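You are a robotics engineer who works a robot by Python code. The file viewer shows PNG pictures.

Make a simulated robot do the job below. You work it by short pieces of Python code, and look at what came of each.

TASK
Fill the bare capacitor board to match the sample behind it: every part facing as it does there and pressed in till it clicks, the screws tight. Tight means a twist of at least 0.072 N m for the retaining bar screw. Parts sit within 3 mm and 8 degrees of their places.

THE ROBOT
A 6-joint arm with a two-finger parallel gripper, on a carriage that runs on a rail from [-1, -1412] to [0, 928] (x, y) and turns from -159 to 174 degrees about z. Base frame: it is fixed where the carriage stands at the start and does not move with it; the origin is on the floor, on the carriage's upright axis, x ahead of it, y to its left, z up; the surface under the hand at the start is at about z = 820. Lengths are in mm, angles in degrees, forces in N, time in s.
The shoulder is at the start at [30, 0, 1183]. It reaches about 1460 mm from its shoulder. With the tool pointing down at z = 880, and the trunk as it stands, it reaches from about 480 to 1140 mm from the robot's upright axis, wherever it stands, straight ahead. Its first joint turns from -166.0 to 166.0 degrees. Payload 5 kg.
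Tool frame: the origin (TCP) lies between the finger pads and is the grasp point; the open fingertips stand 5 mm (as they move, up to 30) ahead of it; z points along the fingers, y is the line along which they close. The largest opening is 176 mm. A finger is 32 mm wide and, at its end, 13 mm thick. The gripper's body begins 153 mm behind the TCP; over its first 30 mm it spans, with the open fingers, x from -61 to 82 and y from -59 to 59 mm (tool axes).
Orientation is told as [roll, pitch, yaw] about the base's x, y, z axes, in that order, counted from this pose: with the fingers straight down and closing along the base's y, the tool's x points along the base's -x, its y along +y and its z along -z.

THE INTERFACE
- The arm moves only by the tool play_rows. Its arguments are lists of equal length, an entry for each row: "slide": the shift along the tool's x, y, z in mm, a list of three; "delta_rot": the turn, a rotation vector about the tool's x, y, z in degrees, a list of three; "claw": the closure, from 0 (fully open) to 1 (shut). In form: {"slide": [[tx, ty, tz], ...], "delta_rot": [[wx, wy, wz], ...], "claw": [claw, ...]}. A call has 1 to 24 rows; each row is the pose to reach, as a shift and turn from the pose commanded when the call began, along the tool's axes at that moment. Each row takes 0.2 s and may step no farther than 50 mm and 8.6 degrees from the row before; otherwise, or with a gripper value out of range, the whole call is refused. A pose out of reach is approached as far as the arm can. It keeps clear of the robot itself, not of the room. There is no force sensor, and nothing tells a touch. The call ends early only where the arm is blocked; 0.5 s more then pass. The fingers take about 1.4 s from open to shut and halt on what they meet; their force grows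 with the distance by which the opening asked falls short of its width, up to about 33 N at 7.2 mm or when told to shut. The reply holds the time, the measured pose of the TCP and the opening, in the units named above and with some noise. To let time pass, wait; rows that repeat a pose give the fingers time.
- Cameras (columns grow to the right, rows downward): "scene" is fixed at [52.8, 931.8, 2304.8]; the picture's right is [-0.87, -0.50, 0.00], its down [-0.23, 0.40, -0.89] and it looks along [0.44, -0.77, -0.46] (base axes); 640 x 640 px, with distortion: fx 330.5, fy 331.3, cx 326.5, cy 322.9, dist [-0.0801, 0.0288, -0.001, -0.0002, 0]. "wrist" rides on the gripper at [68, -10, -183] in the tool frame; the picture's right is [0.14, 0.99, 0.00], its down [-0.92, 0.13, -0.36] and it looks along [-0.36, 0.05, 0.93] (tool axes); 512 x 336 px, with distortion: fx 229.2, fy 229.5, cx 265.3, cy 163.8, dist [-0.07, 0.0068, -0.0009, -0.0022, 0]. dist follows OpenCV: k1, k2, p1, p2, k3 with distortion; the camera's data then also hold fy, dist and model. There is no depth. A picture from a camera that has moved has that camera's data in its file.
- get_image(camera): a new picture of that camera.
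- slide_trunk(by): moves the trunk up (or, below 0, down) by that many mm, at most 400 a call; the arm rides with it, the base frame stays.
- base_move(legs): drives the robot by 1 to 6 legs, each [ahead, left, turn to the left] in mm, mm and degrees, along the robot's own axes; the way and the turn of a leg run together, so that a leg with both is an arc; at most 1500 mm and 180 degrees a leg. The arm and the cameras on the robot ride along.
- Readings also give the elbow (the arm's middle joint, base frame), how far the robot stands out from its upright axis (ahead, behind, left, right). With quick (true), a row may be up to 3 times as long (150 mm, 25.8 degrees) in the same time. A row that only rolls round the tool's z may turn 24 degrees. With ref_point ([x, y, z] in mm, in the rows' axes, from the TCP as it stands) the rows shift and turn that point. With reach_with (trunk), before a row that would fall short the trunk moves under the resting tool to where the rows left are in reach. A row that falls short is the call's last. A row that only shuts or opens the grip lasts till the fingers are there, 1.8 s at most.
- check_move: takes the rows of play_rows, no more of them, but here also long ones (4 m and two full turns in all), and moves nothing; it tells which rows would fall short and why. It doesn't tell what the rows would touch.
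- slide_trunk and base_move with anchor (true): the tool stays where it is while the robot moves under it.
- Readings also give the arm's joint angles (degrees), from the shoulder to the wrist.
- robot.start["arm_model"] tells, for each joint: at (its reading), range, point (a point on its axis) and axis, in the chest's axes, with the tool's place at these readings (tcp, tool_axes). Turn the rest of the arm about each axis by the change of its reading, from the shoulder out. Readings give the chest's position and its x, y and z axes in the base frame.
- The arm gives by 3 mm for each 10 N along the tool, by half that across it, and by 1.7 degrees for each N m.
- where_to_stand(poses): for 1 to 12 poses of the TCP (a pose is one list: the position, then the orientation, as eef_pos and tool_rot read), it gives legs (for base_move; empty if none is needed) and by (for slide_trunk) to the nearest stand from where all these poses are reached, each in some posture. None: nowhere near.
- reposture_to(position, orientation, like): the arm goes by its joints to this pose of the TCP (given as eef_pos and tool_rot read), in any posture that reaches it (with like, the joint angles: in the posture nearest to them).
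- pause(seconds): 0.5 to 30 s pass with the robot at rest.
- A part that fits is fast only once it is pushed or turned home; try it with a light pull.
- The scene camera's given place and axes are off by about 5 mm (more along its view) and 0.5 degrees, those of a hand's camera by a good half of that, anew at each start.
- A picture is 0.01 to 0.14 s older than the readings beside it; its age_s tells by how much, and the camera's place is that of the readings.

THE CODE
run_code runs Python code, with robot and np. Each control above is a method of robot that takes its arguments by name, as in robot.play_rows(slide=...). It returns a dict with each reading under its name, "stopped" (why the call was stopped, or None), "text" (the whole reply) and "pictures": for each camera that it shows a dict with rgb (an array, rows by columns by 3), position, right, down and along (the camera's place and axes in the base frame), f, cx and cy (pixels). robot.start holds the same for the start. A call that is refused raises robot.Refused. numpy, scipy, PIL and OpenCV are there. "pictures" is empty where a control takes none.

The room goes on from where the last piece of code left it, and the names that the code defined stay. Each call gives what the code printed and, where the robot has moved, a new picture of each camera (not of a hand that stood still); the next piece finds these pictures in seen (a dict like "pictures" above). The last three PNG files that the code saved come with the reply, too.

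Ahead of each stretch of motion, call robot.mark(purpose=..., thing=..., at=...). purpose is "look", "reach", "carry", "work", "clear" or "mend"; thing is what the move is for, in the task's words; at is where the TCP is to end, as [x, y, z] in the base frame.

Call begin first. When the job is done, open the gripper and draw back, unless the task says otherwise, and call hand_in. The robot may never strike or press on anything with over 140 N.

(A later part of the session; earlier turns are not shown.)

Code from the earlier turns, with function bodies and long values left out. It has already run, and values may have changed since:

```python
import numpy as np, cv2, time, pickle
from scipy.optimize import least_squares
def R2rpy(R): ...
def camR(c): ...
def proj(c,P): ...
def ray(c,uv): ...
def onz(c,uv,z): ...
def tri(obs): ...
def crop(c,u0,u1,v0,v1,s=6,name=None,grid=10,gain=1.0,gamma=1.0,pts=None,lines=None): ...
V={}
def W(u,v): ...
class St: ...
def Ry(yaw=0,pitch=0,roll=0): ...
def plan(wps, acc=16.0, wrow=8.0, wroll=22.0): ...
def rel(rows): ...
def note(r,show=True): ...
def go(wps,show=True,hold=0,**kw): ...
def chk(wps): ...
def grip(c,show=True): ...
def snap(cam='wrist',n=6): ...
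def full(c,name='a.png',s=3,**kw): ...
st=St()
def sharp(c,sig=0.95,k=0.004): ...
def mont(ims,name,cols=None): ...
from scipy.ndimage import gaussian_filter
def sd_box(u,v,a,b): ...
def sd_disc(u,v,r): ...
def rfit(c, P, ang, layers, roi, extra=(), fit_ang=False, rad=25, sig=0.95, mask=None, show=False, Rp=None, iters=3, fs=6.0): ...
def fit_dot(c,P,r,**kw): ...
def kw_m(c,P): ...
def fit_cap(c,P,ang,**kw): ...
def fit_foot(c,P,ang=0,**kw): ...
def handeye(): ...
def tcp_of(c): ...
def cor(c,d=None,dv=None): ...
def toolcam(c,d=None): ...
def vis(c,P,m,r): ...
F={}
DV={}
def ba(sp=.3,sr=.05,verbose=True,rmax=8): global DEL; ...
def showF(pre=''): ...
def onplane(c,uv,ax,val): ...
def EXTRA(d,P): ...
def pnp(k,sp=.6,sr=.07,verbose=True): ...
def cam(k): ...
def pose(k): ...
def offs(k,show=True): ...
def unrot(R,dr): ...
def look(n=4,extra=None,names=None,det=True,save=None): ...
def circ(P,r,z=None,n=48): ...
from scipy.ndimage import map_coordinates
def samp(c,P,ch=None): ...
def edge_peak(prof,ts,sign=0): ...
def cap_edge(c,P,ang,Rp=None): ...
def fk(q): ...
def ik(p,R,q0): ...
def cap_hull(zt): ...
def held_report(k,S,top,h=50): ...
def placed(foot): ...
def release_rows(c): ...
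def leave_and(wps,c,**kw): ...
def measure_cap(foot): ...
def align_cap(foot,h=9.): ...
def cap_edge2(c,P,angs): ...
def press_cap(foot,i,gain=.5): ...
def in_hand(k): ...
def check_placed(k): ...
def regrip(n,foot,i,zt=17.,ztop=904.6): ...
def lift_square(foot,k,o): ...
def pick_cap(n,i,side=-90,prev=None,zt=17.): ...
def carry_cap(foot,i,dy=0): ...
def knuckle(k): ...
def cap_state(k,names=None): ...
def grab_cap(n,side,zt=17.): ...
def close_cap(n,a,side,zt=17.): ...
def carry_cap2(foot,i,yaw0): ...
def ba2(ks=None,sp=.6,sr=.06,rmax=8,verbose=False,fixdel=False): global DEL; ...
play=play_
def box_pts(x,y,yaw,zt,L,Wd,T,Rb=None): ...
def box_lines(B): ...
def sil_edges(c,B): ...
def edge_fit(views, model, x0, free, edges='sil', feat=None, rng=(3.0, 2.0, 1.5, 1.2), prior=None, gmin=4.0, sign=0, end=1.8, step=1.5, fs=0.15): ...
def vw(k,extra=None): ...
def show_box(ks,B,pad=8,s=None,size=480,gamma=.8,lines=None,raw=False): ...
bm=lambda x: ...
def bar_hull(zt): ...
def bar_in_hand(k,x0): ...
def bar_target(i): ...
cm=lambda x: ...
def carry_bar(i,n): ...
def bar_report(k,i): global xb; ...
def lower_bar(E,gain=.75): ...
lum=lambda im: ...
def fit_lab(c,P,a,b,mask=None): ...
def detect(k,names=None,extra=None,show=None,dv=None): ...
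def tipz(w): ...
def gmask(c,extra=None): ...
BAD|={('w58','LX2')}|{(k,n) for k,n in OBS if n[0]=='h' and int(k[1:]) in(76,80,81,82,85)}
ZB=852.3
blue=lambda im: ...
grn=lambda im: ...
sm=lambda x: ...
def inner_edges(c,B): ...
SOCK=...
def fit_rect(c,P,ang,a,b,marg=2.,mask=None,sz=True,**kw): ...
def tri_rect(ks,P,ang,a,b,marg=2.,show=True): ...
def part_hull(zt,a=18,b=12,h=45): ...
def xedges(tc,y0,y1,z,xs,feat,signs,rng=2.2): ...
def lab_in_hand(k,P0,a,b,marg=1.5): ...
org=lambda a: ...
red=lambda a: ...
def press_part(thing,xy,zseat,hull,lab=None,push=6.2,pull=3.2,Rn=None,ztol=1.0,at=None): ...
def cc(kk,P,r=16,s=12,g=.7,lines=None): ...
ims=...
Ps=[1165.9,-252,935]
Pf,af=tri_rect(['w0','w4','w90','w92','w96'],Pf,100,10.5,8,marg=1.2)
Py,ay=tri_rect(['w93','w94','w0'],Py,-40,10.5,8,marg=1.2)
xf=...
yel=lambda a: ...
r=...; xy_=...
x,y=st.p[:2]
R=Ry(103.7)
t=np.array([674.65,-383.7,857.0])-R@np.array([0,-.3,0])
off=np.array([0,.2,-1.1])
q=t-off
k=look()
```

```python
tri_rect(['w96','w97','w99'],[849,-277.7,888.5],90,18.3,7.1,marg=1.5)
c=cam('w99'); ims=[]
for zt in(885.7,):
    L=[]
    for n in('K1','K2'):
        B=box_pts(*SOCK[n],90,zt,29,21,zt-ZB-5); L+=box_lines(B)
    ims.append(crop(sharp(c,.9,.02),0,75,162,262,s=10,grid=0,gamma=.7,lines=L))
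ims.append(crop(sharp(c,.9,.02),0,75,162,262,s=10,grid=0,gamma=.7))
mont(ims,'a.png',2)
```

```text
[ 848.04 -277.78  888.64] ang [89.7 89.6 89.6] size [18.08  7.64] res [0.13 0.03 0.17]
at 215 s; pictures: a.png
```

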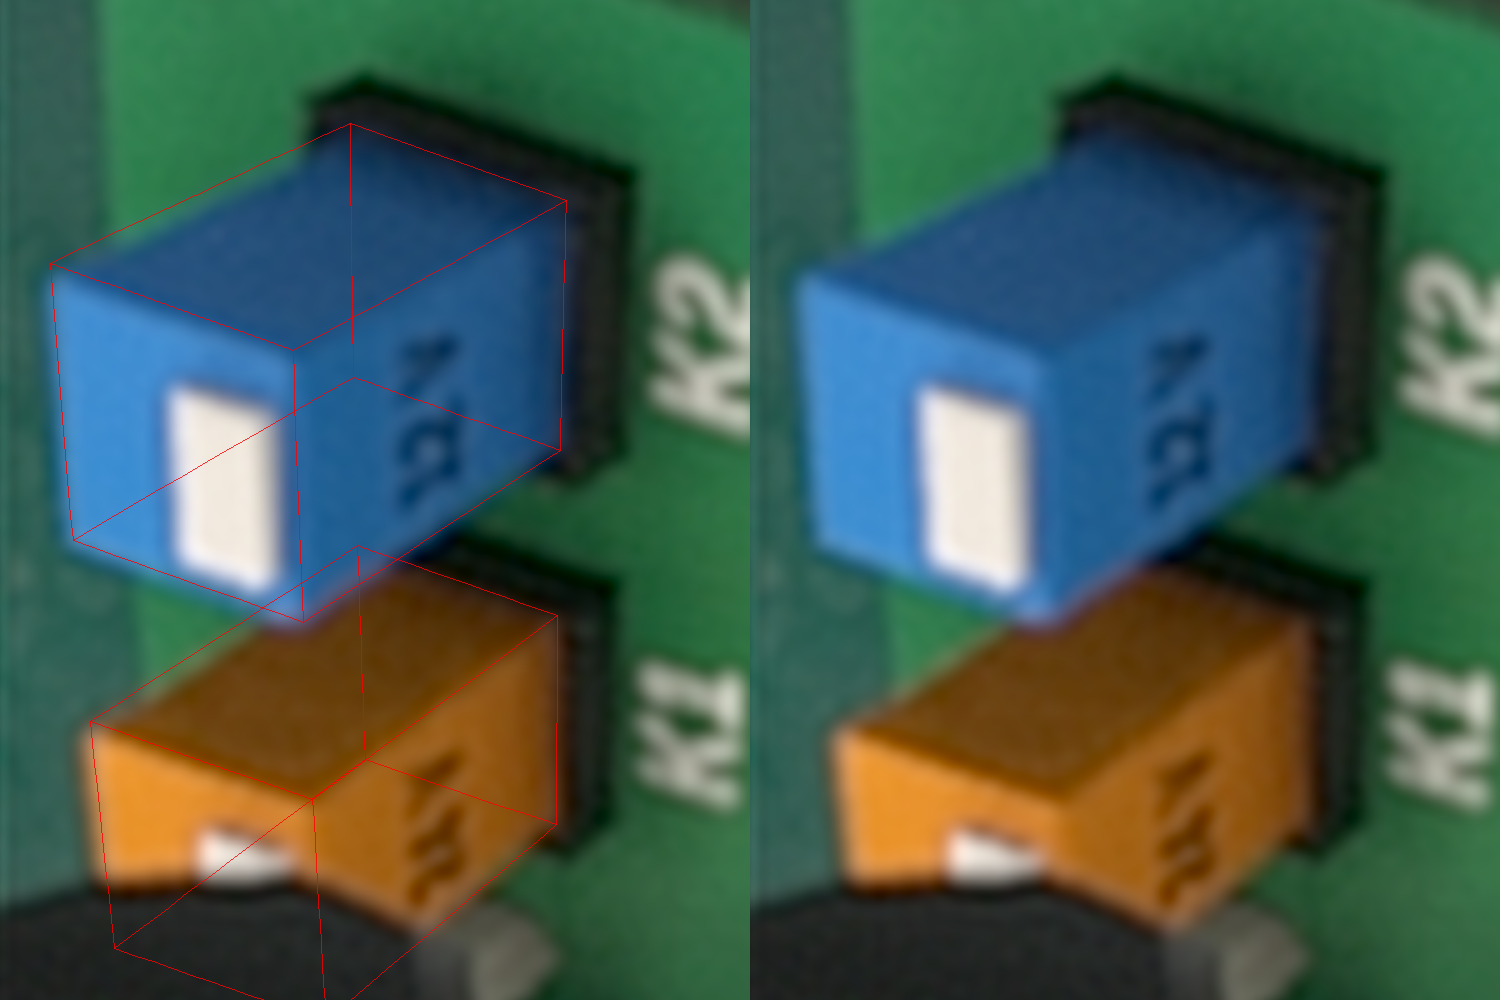

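```python
p=st.p+st.R@np.array([0,-1.4,0])
play([(p,st.R,st.claw),(p,st.R,1.0)])
k=look(extra=part_hull(11,9,7,26)); o=lab_in_hand(k,[0,-.3,10.6],10.5,8.5,1.0)
mont([crop(sharp(V[kk],.9,.03),240,295,122,177,s=14,grid=0,gamma=.6) for kk in['w99',k]],'a.png',2)
```

```text
t 216.3 cmd [ 675.7 -383.6  858.1] [  0.    0.  103.7] | meas [673.3, -382.7, 855.5] [0.1, 0.1, 103.6] d [-2.4  0.9 -2.6] w 11.9 j [30.7, 46.9, 0.0, 107.4, -0.3, 25.8, -134.0] 
w100 n 4 dv [-0.17 -0.41  0.21  0.03 -0.01 -0.03] sd [0.27 0.34 0.36] rms 0.16 []
w100 tcp [ 673.49 -383.3   856.25] [5.0000e-02 4.0000e-02 1.0357e+02] off [-2.23  0.34 -1.85] [-0.05  0.04 -0.13]
  label [ 0.52  0.09 10.6 ] -2.17 [10.17  7.55] 1.39
at 216 s; pictures: scene, wrist, a.png
```

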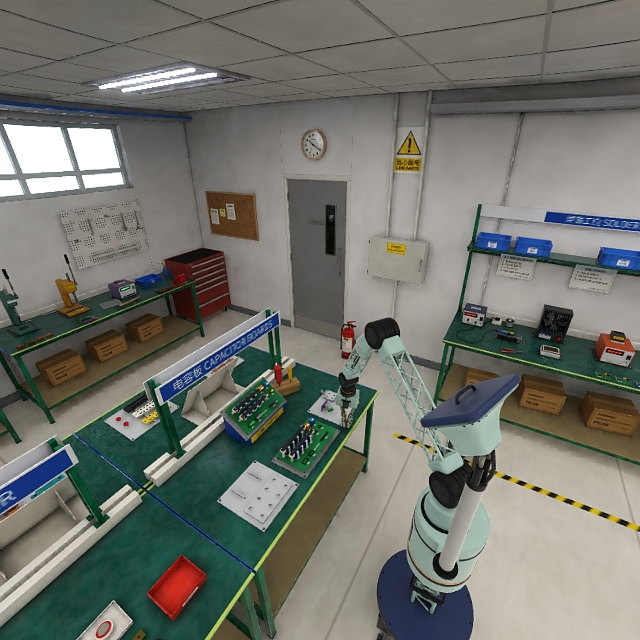

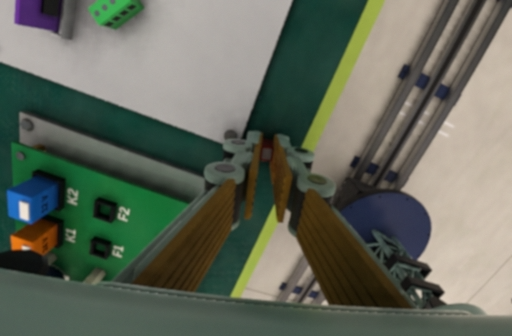

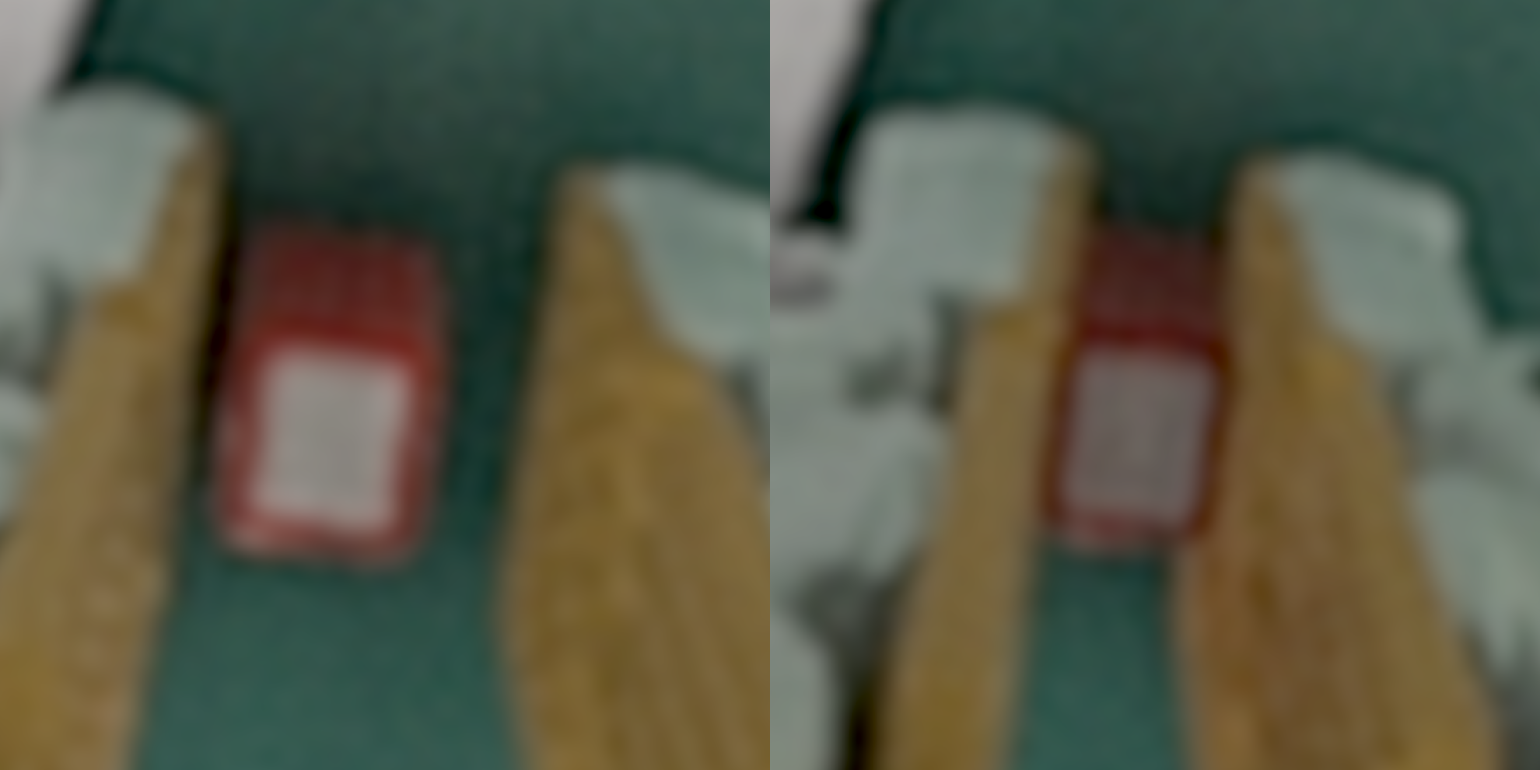

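```python
def carry_part(thing,sock,top,h,yaw,zc,hov=11,off=(.1,.4,-1.0),lift=10,hull=None,via=None):
    Rt=Ry(yaw); S=np.r_[SOCK[sock][:2],ZB]; t=S+[0,0,hov]-Rt@(np.array(top)+[0,0,h]); q=t-off
    robot.mark(purpose='carry',thing=thing,at=(t-[0,0,hov]).round(1).tolist())
    go([dict(p=st.p+[0,0,lift],v=8,r=1),dict(p=[st.p[0],st.p[1],zc-6],r=32,v=30)]+(via or [])+[dict(p=[q[0],q[1],zc+4],R=Rt,r=22),dict(p=q+[0,0,14],v=16,r=1),dict(p=q,v=10)],acc=11)
    return look(extra=hull)
def seat_err(k,sock,top,h):
    p,R=pose(k); B=p+R@(np.array(top)+[0,0,h]); e=B-np.r_[SOCK[sock][:2],ZB]; print('bottom off the socket',np.round(e,2),'seat tcp z',round(p[2]-e[2],2)); return e,p[2]-e[2]
hf=part_hull(10,9,7,26)
k=carry_part('red fuse','F1',[.5,-.1,10.3],24.9,90,928,hull=hf)
o=lab_in_hand(k,[.5,0,10.3],10.2,7.6,1.0); e,zs=seat_err(k,'F1',[.5,-.1,10.3],24.9)
full(sharp(cam(k),.9,.03),'a.png',gamma=.85)
mont([crop(sharp(V[kk],.9,.03),240,295,122,177,s=14,grid=0,gamma=.6) for kk in['w100',k]],'b.png',2)
```

```text
t 219.4 cmd [ 798.2 -227.6  899.5] [ 0.  0. 90.] | meas [798.0, -228.1, 900.0] [0.2, -0.2, 90.1] d [-0.1 -0.5  0.5] w 11.9 j [16.6, 46.4, 0.0, 99.6, 0.2, 34.2, -106.8] 
w101 n 5 dv [-0.27  0.2  -0.35  0.01 -0.    0.06] sd [0.15 0.12 0.34] rms 0.23 []
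w101 tcp [ 797.06 -227.6   899.64] [ 0.15 -0.23 90.  ] off [-1.09 -0.05  0.14] [ 0.23  0.15 -0.  ]
  label [ 0.9   0.26 10.3 ] 0.96 [10.    7.41] 1.44
bottom off the socket [-1.28 -0.31 12.14] seat tcp z 887.5
at 219 s; pictures: scene, wrist, a.png, b.png
```

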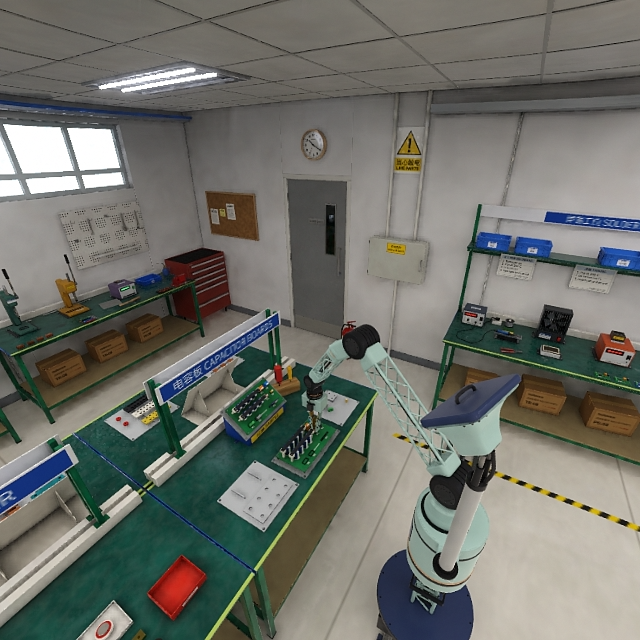

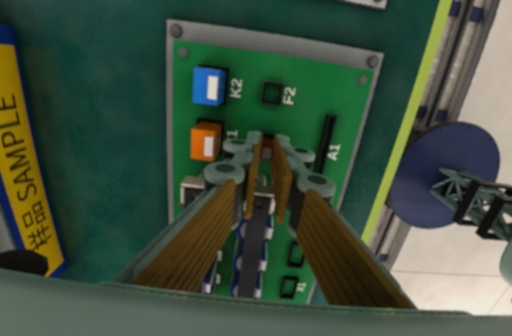

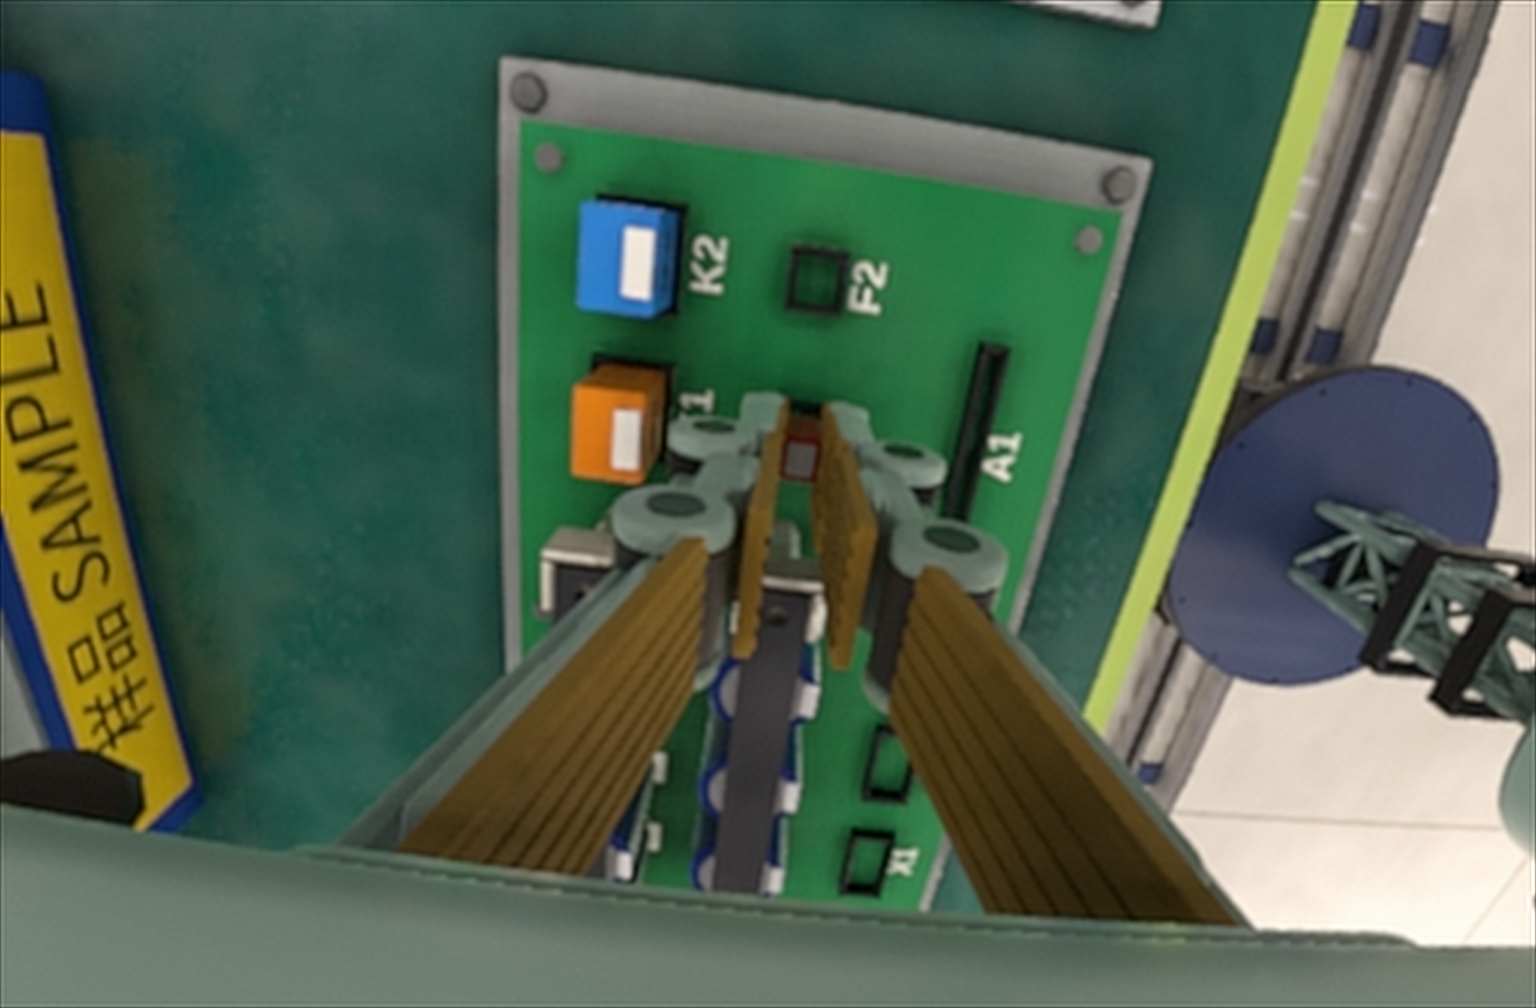

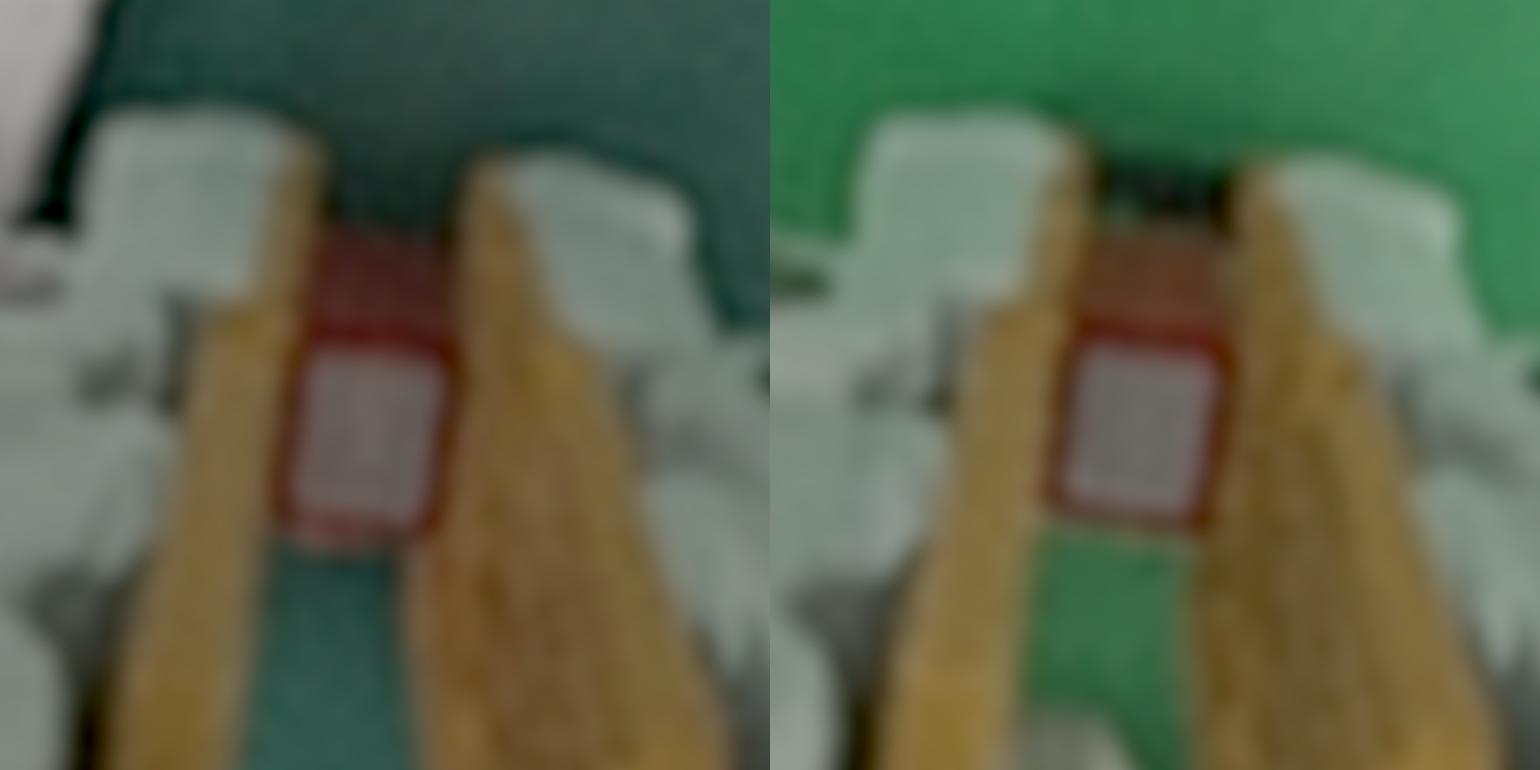

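```python
TOPF=[.7,.1,10.3]
go([dict(p=st.p+[1.15,.4,-4],v=3)],acc=4)
k=look(n=3,extra=hf); o=lab_in_hand(k,[.5,0,10.3],10.2,7.6,1.0); e,zs=seat_err(k,'F1',TOPF,24.9)
if np.abs(e[:2]).max()<.7:
    k,ok=press_part('red fuse',st.p[:2]-.6*e[:2],zs,hf,lambda k:lab_in_hand(k,[.7,0,10.3],10.2,7.6,1.0))
```

```text
t 220.4 cmd [ 799.3 -227.2  895.5] [ 0.  0. 90.] | meas [798.7, -226.0, 895.7] [0.1, 0.0, 90.0] d [-0.6  1.2  0.2] w 11.9 j [16.4, 46.7, 0.0, 99.6, -0.1, 33.7, -106.3] 
w102 n 5 dv [-0.2   0.61  0.04  0.01  0.    0.07] sd [0.14 0.12 0.33] rms 0.24 []
w102 tcp [ 798.28 -226.76  894.98] [7.000e-02 1.400e-01 8.993e+01] off [-1.02  0.39 -0.52] [-0.14  0.07 -0.07]
  label [ 0.94  0.1  10.3 ] 0.19 [10.17  7.61] 1.37
bottom off the socket [-0.22  0.1   7.48] seat tcp z 887.5
t 221.5 cmd [ 799.4 -227.2  882.3] [ 0.  0. 90.] | meas [798.8, -227.6, 888.1] [0.2, 0.1, 90.0] d [-0.6 -0.4  5.8] w 11.9 j [16.3, 47.4, 0.0, 99.5, -0.4, 33.2, -105.9] 
w103 n 5 dv [ 0.1   0.77 -0.12  0.01  0.    0.04] sd [0.13 0.11 0.3 ] rms 0.22 [('dot00', [-0.1, -0.6])]
w103 tcp [ 798.27 -226.74  887.21] [ 0.11  0.15 89.95] off [-1.16  0.47  4.91] [-0.15  0.11 -0.05]
  label [ 1.01 -0.03 10.3 ] -0.4 [10.21  7.63] 1.46
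above the seat -0.29
t 222.3 cmd [ 799.4 -227.2  891.4] [ 0.  0. 90.] | meas [798.8, -227.6, 888.4] [0.2, 0.0, 90.0] d [-0.6 -0.4 -3. ] w 11.9 j [16.3, 47.3, 0.0, 99.6, -0.3, 33.3, -106.1] 
w104 n 5 dv [ 0.15  0.76 -0.24  0.01 -0.    0.05] sd [0.13 0.11 0.3 ] rms 0.2 []
w104 tcp [ 798.26 -226.77  887.47] [ 0.16  0.09 89.99] off [-1.17  0.44 -3.94] [-0.09  0.16 -0.01]
  label [ 0.92  0.05 10.3 ] 1.04 [10.37  7.61] 1.5
rise 0.26 0.3 HOLDS
at 222 s; pictures: scene, wrist
```

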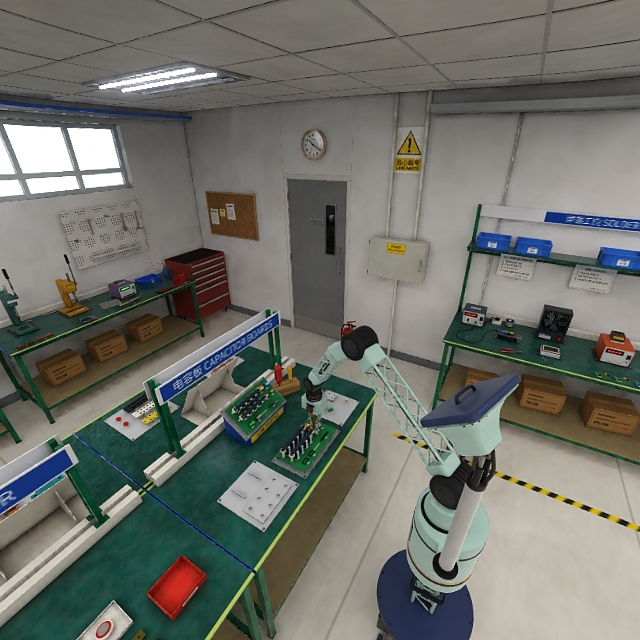

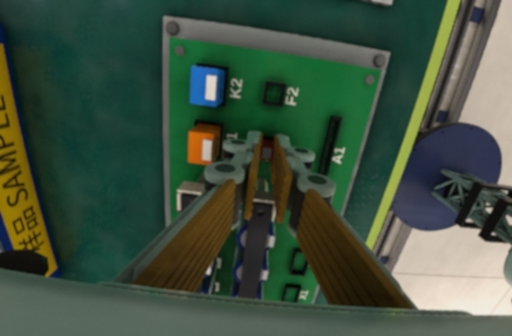

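```python
x,y=st.p[:2]
robot.mark(purpose='clear',thing='red fuse',at=[798.4,-226.8,915]); grip(.88,show=False)
R=Ry(-41); t=np.array([773.6,-576.3,861.8]); off=np.array([-.4,0,-1.4]); q=t-off
robot.mark(purpose='reach',thing='yellow fuse',at=t.round(1).tolist())
go([dict(p=[x-.5,y,906],v=7,r=1),dict(p=[x-.5,y,950],r=26,v=28),dict(p=[q[0],q[1],925],R=R,r=30,claw=.865,at=.2),dict(p=[q[0],q[1],884],v=20,r=1),dict(p=q,v=11)],acc=12)
k=look(); full(sharp(cam(k),.9,.03),'a.png',gamma=.85); o=lab_in_hand(k,[0,-.3,10.5],10.5,8.5,1.2)
```

```text
long path 27
t 229.4 cmd [ 774.  -576.3  863.2] [  0.   0. -41.] | meas [774.6, -576.4, 861.3] [0.1, 0.2, -40.9] d [ 0.6 -0.1 -1.9] w 24.2 j [37.8, 57.9, 0.0, 76.4, 0.2, 46.0, 3.0] 
w105 n 2 dv [ 0.26 -0.49  0.26  0.   -0.01 -0.02] sd [0.29 0.28 0.39] rms 0.12 []
w105 tcp [ 773.71 -576.71  861.13] [  0.05   0.2  -40.91] off [-0.29 -0.41 -2.07] [0.17 0.12 0.09]
  label [-0.68 -0.54 10.5 ] -1.31 [9.62 7.45] 2.54
at 229 s; pictures: scene, wrist, a.png
```

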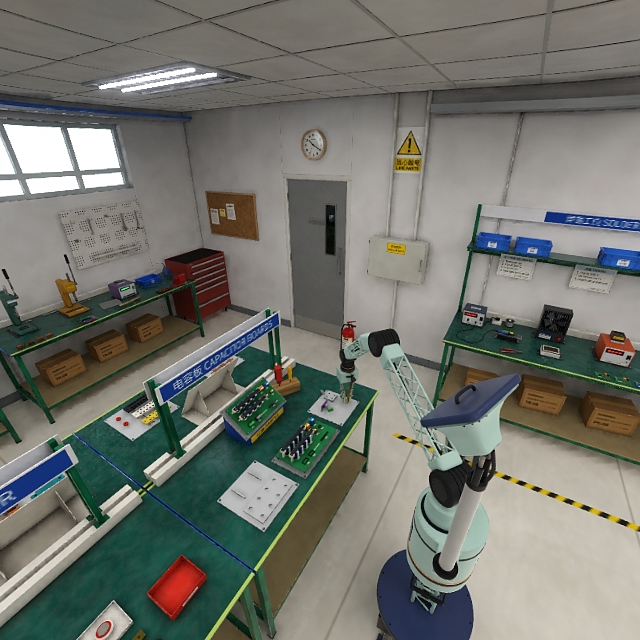

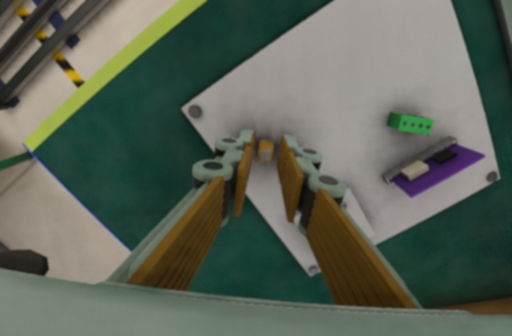

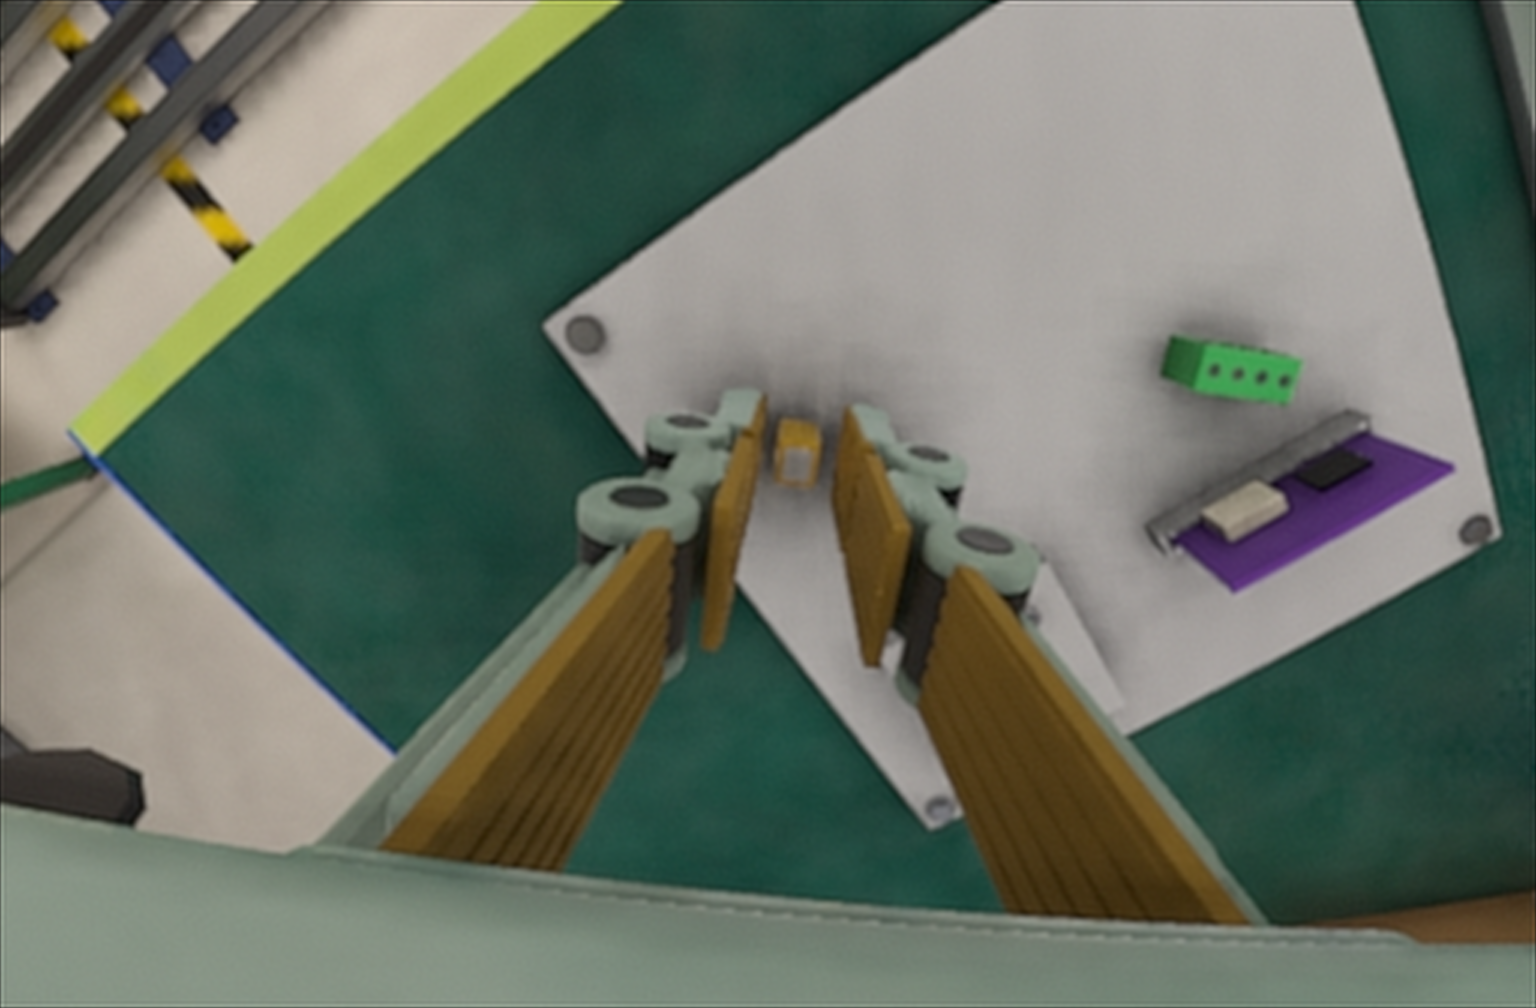

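```python
Py,ay=tri_rect(['w93','w94','w0','w105'],Py,-41,10,8,marg=1.2)
grip(1.0)
k=look(extra=hf); zt=pose(k)[0][2]-Py[2]; o=lab_in_hand(k,[-.5,0,zt],10.2,7.6,1.0); kg=k
assert 11<st.r['grip_width']<13
TOPF=[o['P'][0],.05,zt]
k=carry_part('yellow fuse','F2',TOPF,24.7,-90,935,hull=hf,off=(-.4,.3,-1))
o=lab_in_hand(k,TOPF,10.2,7.6,1.0); e,zs=seat_err(k,'F2',TOPF,24.7)
full(sharp(cam(k),.9,.03),'a.png',gamma=.85)
mont([crop(sharp(V[kk],.9,.03),240,295,122,177,s=14,grid=0,gamma=.6) for kk in[kg,k]],'b.png',2)
```

```text
[ 773.46 -576.69  853.11] ang [-40.7 -40.4 -41.2 -39.7] size [9.95 7.82] res [0.27 0.2  0.13 0.57]
t 230.1 cmd [ 774.  -576.3  863.2] [  0.   0. -41.] | meas [774.5, -576.3, 861.4] [0.1, 0.2, -40.9] d [ 0.5  0.  -1.8] w 12.1 j [37.8, 57.9, 0.0, 76.4, 0.2, 46.0, 3.0] 
w106 n 2 dv [ 0.29 -0.44  0.29  0.   -0.01 -0.01] sd [0.29 0.28 0.39] rms 0.12 []
w106 tcp [ 773.58 -576.58  861.28] [  0.05   0.19 -40.9 ] off [-0.42 -0.28 -1.92] [0.16 0.1  0.1 ]
  label [-3.06 -0.53  8.17] -1.68 [16.15  6.05] 3.49
t 233.7 cmd [ 798.7 -274.9  897.2] [  0.   0. -90.] | meas [798.0, -273.3, 897.1] [-0.1, 0.3, -89.8] d [-0.7  1.6 -0.1] w 12.1 j [19.7, 47.5, 0.0, 97.4, 0.4, 35.3, 69.8] 
w107 n 5 dv [-0.09 -0.18  0.58  0.02 -0.   -0.05] sd [0.14 0.13 0.35] rms 1.55 [('dot11', [0.4, 4.9])]
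w107 tcp [ 797.78 -274.12  896.61] [ -0.21   0.31 -89.88] off [-0.92  0.77 -0.56] [0.31 0.21 0.12]
  label [-0.16 -0.69  8.17] 4.39 [9.59 6.54] 1.65
bottom off the socket [-0.63  0.65 11.42] seat tcp z 885.19
at 234 s; pictures: scene, wrist, a.png, b.png
```

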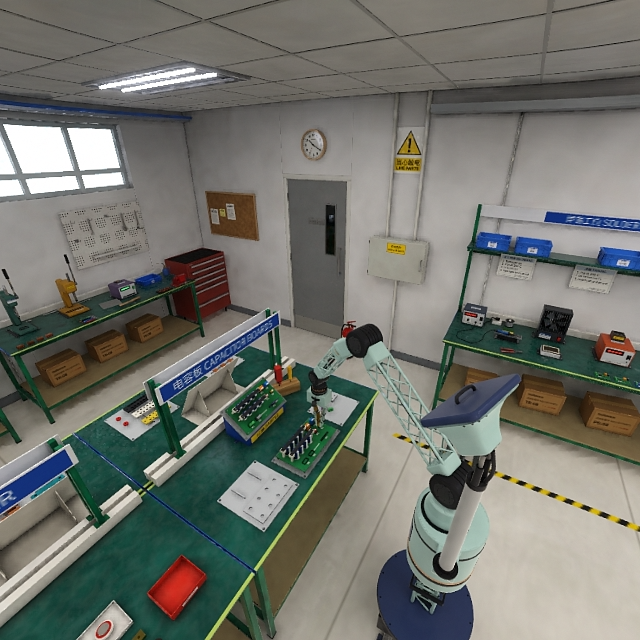

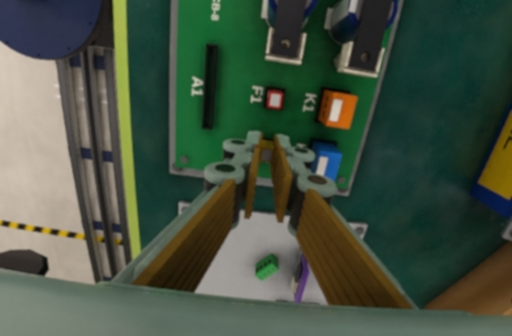

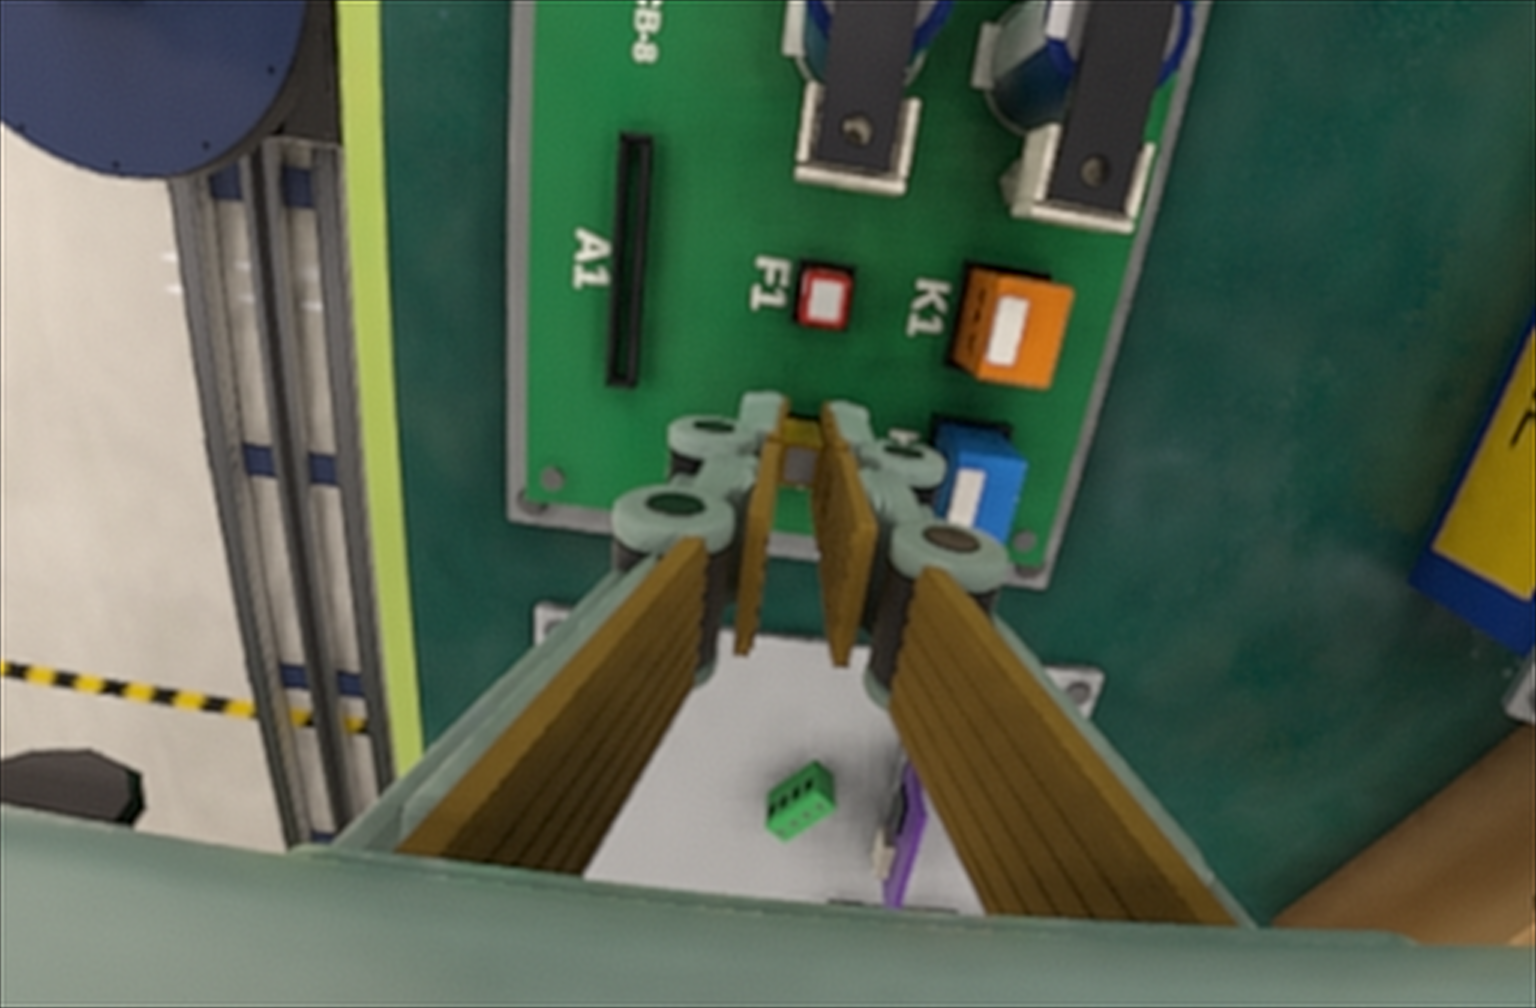

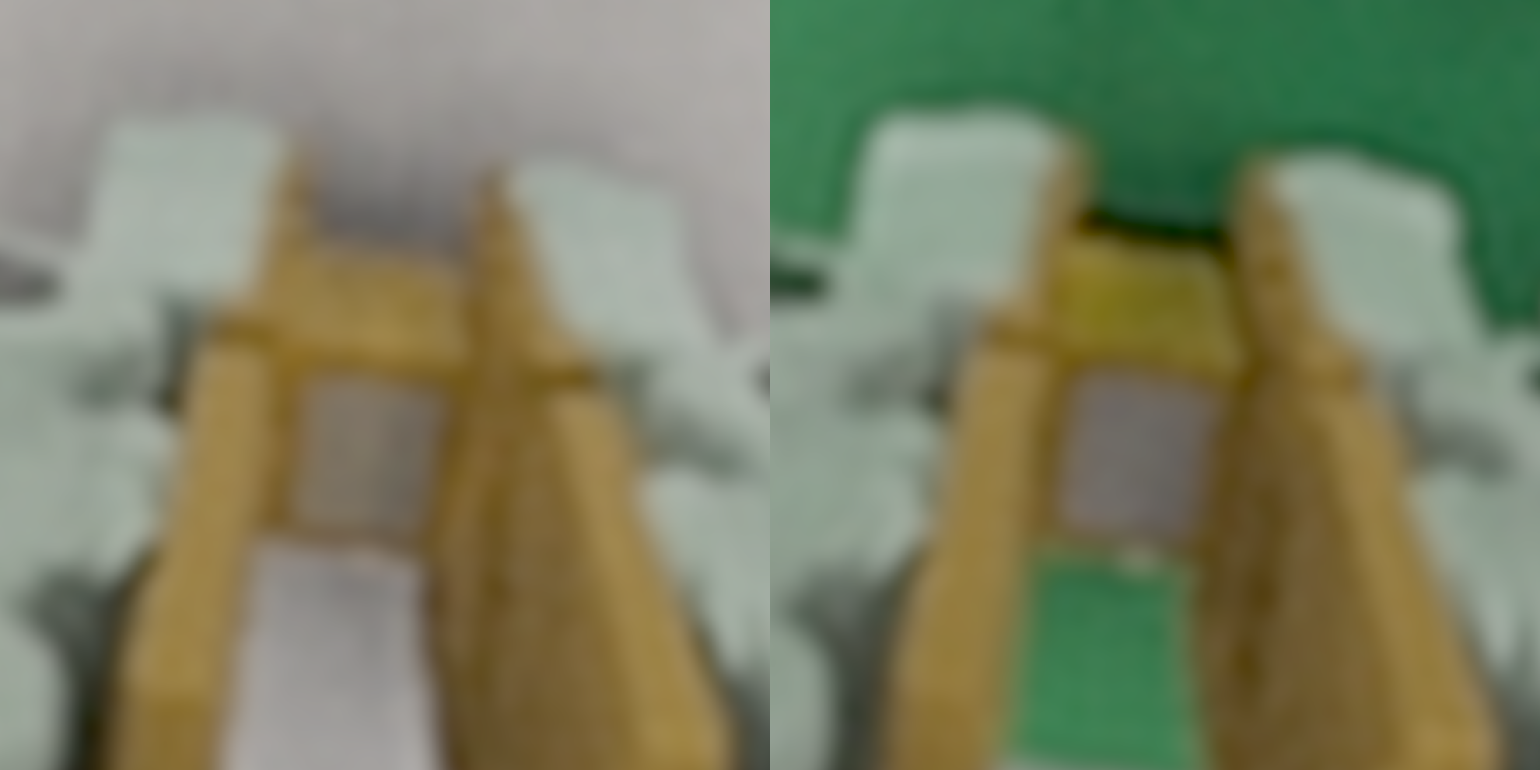

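```python
BAD.add(('w107','dot11')); pnp('w107'); F['dot11']['gone']=True
TOPF=[-.5,.1,9.2]; e,zs=seat_err('w107','F2',TOPF,24.7)
go([dict(p=st.p+[-.75*e[0],-e[1]+.2,8.3-e[2]],v=3)],acc=4)
k=look(n=3,extra=hf); e,zs=seat_err(k,'F2',TOPF,24.7)
if np.abs(e[:2]).max()<.7:
    k,ok=press_part('yellow fuse',st.p[:2]-.6*e[:2],zs,hf,lambda k:lab_in_hand(k,TOPF,9.8,7.2,1.0),ztol=1.6)
```

```text
w107 n 4 dv [-0.19 -0.2   0.23 -0.    0.01 -0.02] sd [0.14 0.13 0.38] rms 0.18 []
bottom off the socket [-0.7   3.19 10.05] seat tcp z 886.2
t 234.5 cmd [ 799.2 -277.9  895.4] [  0.   0. -90.] | meas [798.6, -277.0, 892.6] [-0.1, 0.3, -89.8] d [-0.6  0.9 -2.8] w 12.1 j [19.9, 47.8, 0.0, 97.2, 0.4, 35.2, 69.5] 
w108 n 4 dv [-0.25  0.42 -0.07  0.    0.01  0.01] sd [0.14 0.12 0.39] rms 0.17 []
w108 tcp [ 798.29 -277.58  894.09] [ -0.19   0.18 -89.95] off [-0.93  0.29 -1.33] [0.18 0.19 0.05]
bottom off the socket [-0.07 -0.33  7.89] seat tcp z 886.2
t 235.8 cmd [ 799.3 -277.7  881. ] [  0.   0. -90.] | meas [798.5, -278.1, 886.1] [-0.1, 0.2, -89.8] d [-0.8 -0.4  5.1] w 12.1 j [19.9, 48.4, 0.0, 97.2, 0.3, 34.5, 69.7] 
w109 n 4 dv [-0.97 -0.68  0.57 -0.    0.02  0.02] sd [0.13 0.11 0.39] rms 0.23 [('LA1', [-0.5, -0.1])]
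w109 tcp [ 798.71 -277.43  884.53] [ -0.13   0.2  -89.93] off [-0.56  0.25  3.52] [0.2  0.13 0.07]
  label [-0.5  -0.38  9.2 ] 5.56 [9.59 6.82] 1.67
above the seat -1.68
t 236.6 cmd [ 799.3 -277.7  888.7] [  0.   0. -90.] | meas [798.6, -278.1, 886.4] [-0.3, 0.2, -89.8] d [-0.7 -0.4 -2.3] w 12.1 j [19.8, 48.4, 0.0, 97.1, 0.1, 34.9, 69.9] 
w110 n 4 dv [-0.07  0.18 -0.15  0.01  0.    0.01] sd [0.13 0.11 0.38] rms 0.19 []
w110 tcp [ 798.73 -277.45  885.35] [ -0.35   0.21 -89.95] off [-0.54  0.23 -3.38] [0.21 0.36 0.06]
  label [-0.37 -0.52  9.2 ] 0.67 [9.36 6.62] 1.53
rise 0.82 0.3 CAME OUT
at 237 s; pictures: scene, wrist
```

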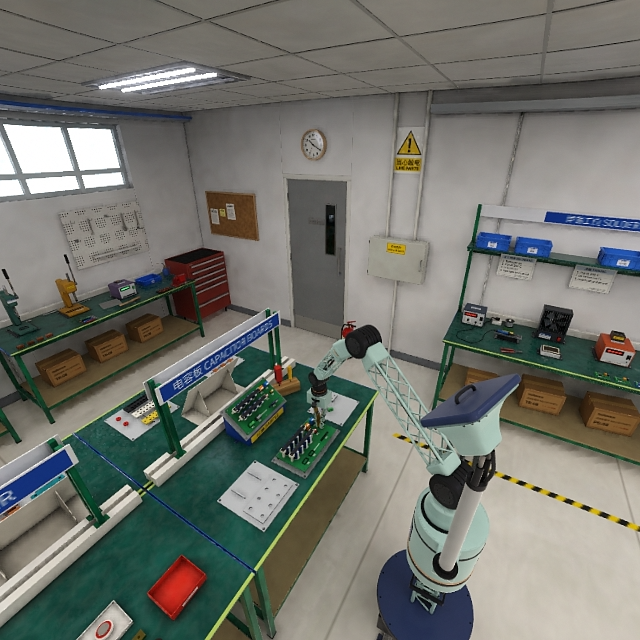

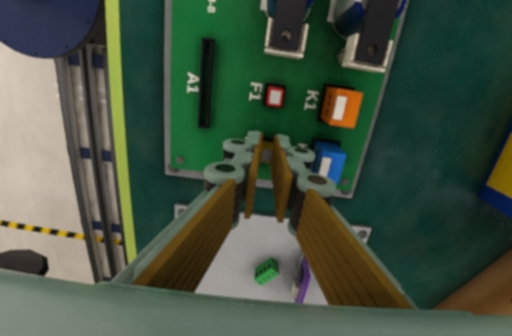

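```python
def relpose(k0,k1,extra=None,z=None,region=(706,892,-312,30),excl=None):
    z=ZB if z is None else z
    c0=cam(k0); m=gmask(c0,extra); g0=gaussian_filter(np.asarray(c0['rgb'],float).mean(2),.8); g1=gaussian_filter(np.asarray(V[k1]['rgb'],float).mean(2),.8)
    hp=lambda g:g-gaussian_filter(g,4); g0=hp(g0); g1=hp(g1)
    vv,uu=np.mgrid[0:336,0:512]; P=onz(c0,np.stack([uu,vv],-1),z)
    ok=m&(P[...,0]>region[0])&(P[...,0]<region[1])&(P[...,1]>region[2])&(P[...,1]<region[3])
    ok=cv2.erode(ok.astype(np.uint8),np.ones((5,5),np.uint8))>0; ok&=np.hypot(*np.gradient(g0))>1.5
    if excl is not None: ok&=~excl(P)
    P=P[ok]; I0=g0[ok]; c1={a:b for a,b in V[k0].items() if a!='rgb'}; d0=DV.get(k0,np.zeros(6))
    def res(x):
        uv=proj(cor(c1,dv=d0+x[:6]),P); return np.r_[(map_coordinates(g1,[uv[:,1],uv[:,0]],order=1,mode='nearest')*x[6]-I0)/6,x[3:6]/.3]
    o=least_squares(res,np.r_[np.zeros(6),1],diff_step=None,x_scale=[1,1,1,.2,.2,.2,.1],jac=lambda x:np.stack([(res(x+h)-res(x-h))/(2*h.sum()) for h in np.diag([.05,.05,.05,.01,.01,.01,.01])],1),loss='soft_l1')
    print(k0,'->',k1,'n',len(P),'motion',np.round(o.x[:6],2)); return o.x
for a_,b_ in[('w109','w110'),('w103','w104'),('w97','w98'),('w91','w92')]: relpose(a_,b_,hf)
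print([(round(l['cmd'][2],1),l['pos'][2]) for l in st.log[-4:]])
```

```text
w109 -> w110 n 13046 motion [ 0.27 -0.08  0.36  0.14  0.28 -0.04]
w103 -> w104 n 8913 motion [ 0.05 -0.08  0.39  0.08  0.05  0.01]
w97 -> w98 n 9530 motion [ 0.13  0.1   0.46 -0.17  0.04 -0.04]
w91 -> w92 n 4826 motion [-0.2   0.07 -0.05  0.05 -0.19  0.14]
[(np.float64(897.2), np.float64(897.1)), (np.float64(895.4), np.float64(892.6)), (np.float64(881.0), np.float64(886.1)), (np.float64(888.7), np.float64(886.4))]
at 237 s; pictures: none, as the robot has not moved
```

```python
go([dict(p=st.p+[0,0,1.3],v=4)],acc=6)
k=look(n=3,extra=hf); relpose('w109',k,hf); lab_in_hand(k,TOPF,9.8,7.2,1.0)
# meanwhile: card and green connector from the stored views
pur=lambda a:a[...,2]+a[...,0]*.5-1.5*a[...,1]
ks=['w0','w1','w93','w105','w99']
xc,r=edge_fit([vw(kk) for kk in ks],bm,[872,-452.5,90,872,70,2,36],[0,1,2,3,4],edges=[(0,1),(2,3),(1,2),(3,0)],feat=pur,sign=0,rng=(5,3,2,1.5)); print(np.round(xc,2),r)
mont(show_box(ks,bm(xc),size=560,pad=14),'a.png',3)
```

```text
t 237.2 cmd [ 799.3 -277.7  890. ] [  0.   0. -90.] | meas [798.2, -275.5, 885.4] [-0.2, 0.2, -89.8] d [-1.1  2.2 -4.6] w 12.1 j [19.9, 48.3, 0.0, 97.2, 0.3, 34.8, 69.7] 
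w111 n 4 dv [ 0.08 -0.16  0.14  0.    0.01 -0.  ] sd [0.14 0.12 0.38] rms 0.22 []
w111 tcp [ 798.66 -277.37  886.64] [ -0.17   0.24 -89.88] off [-0.6   0.31 -3.39] [0.24 0.17 0.12]
w109 -> w111 n 13046 motion [ 0.   -0.14  1.71  0.22 -0.04 -0.02]
  label [-0.48 -0.34  9.2 ] 3.69 [9.45 6.78] 1.57
Traceback (most recent call last):
  File "code119", line 6, in <module>
    xc,r=edge_fit([vw(kk) for kk in ks],bm,[872,-452.5,90,872,70,2,36],[0,1,2,3,4],edges=[(0,1),(2,3),(1,2),(3,0)],feat=pur,sign=0,rng=(5,3,2,1.5)); print(np.round(xc,2),r)
         ~~~~~~~~^^^^^^^^^^^^^^^^^^^^^^^^^^^^^^^^^^^^^^^^^^^^^^^^^^^^^^^^^^^^^^^^^^^^^^^^^^^^^^^^^^^^^^^^^^^^^^^^^^^^^^^^^^^^^^^^^^^^^^^^^^^^^^^^^^
ValueError: need at least one array to concatenate
at 237 s; pictures: scene, wrist
```

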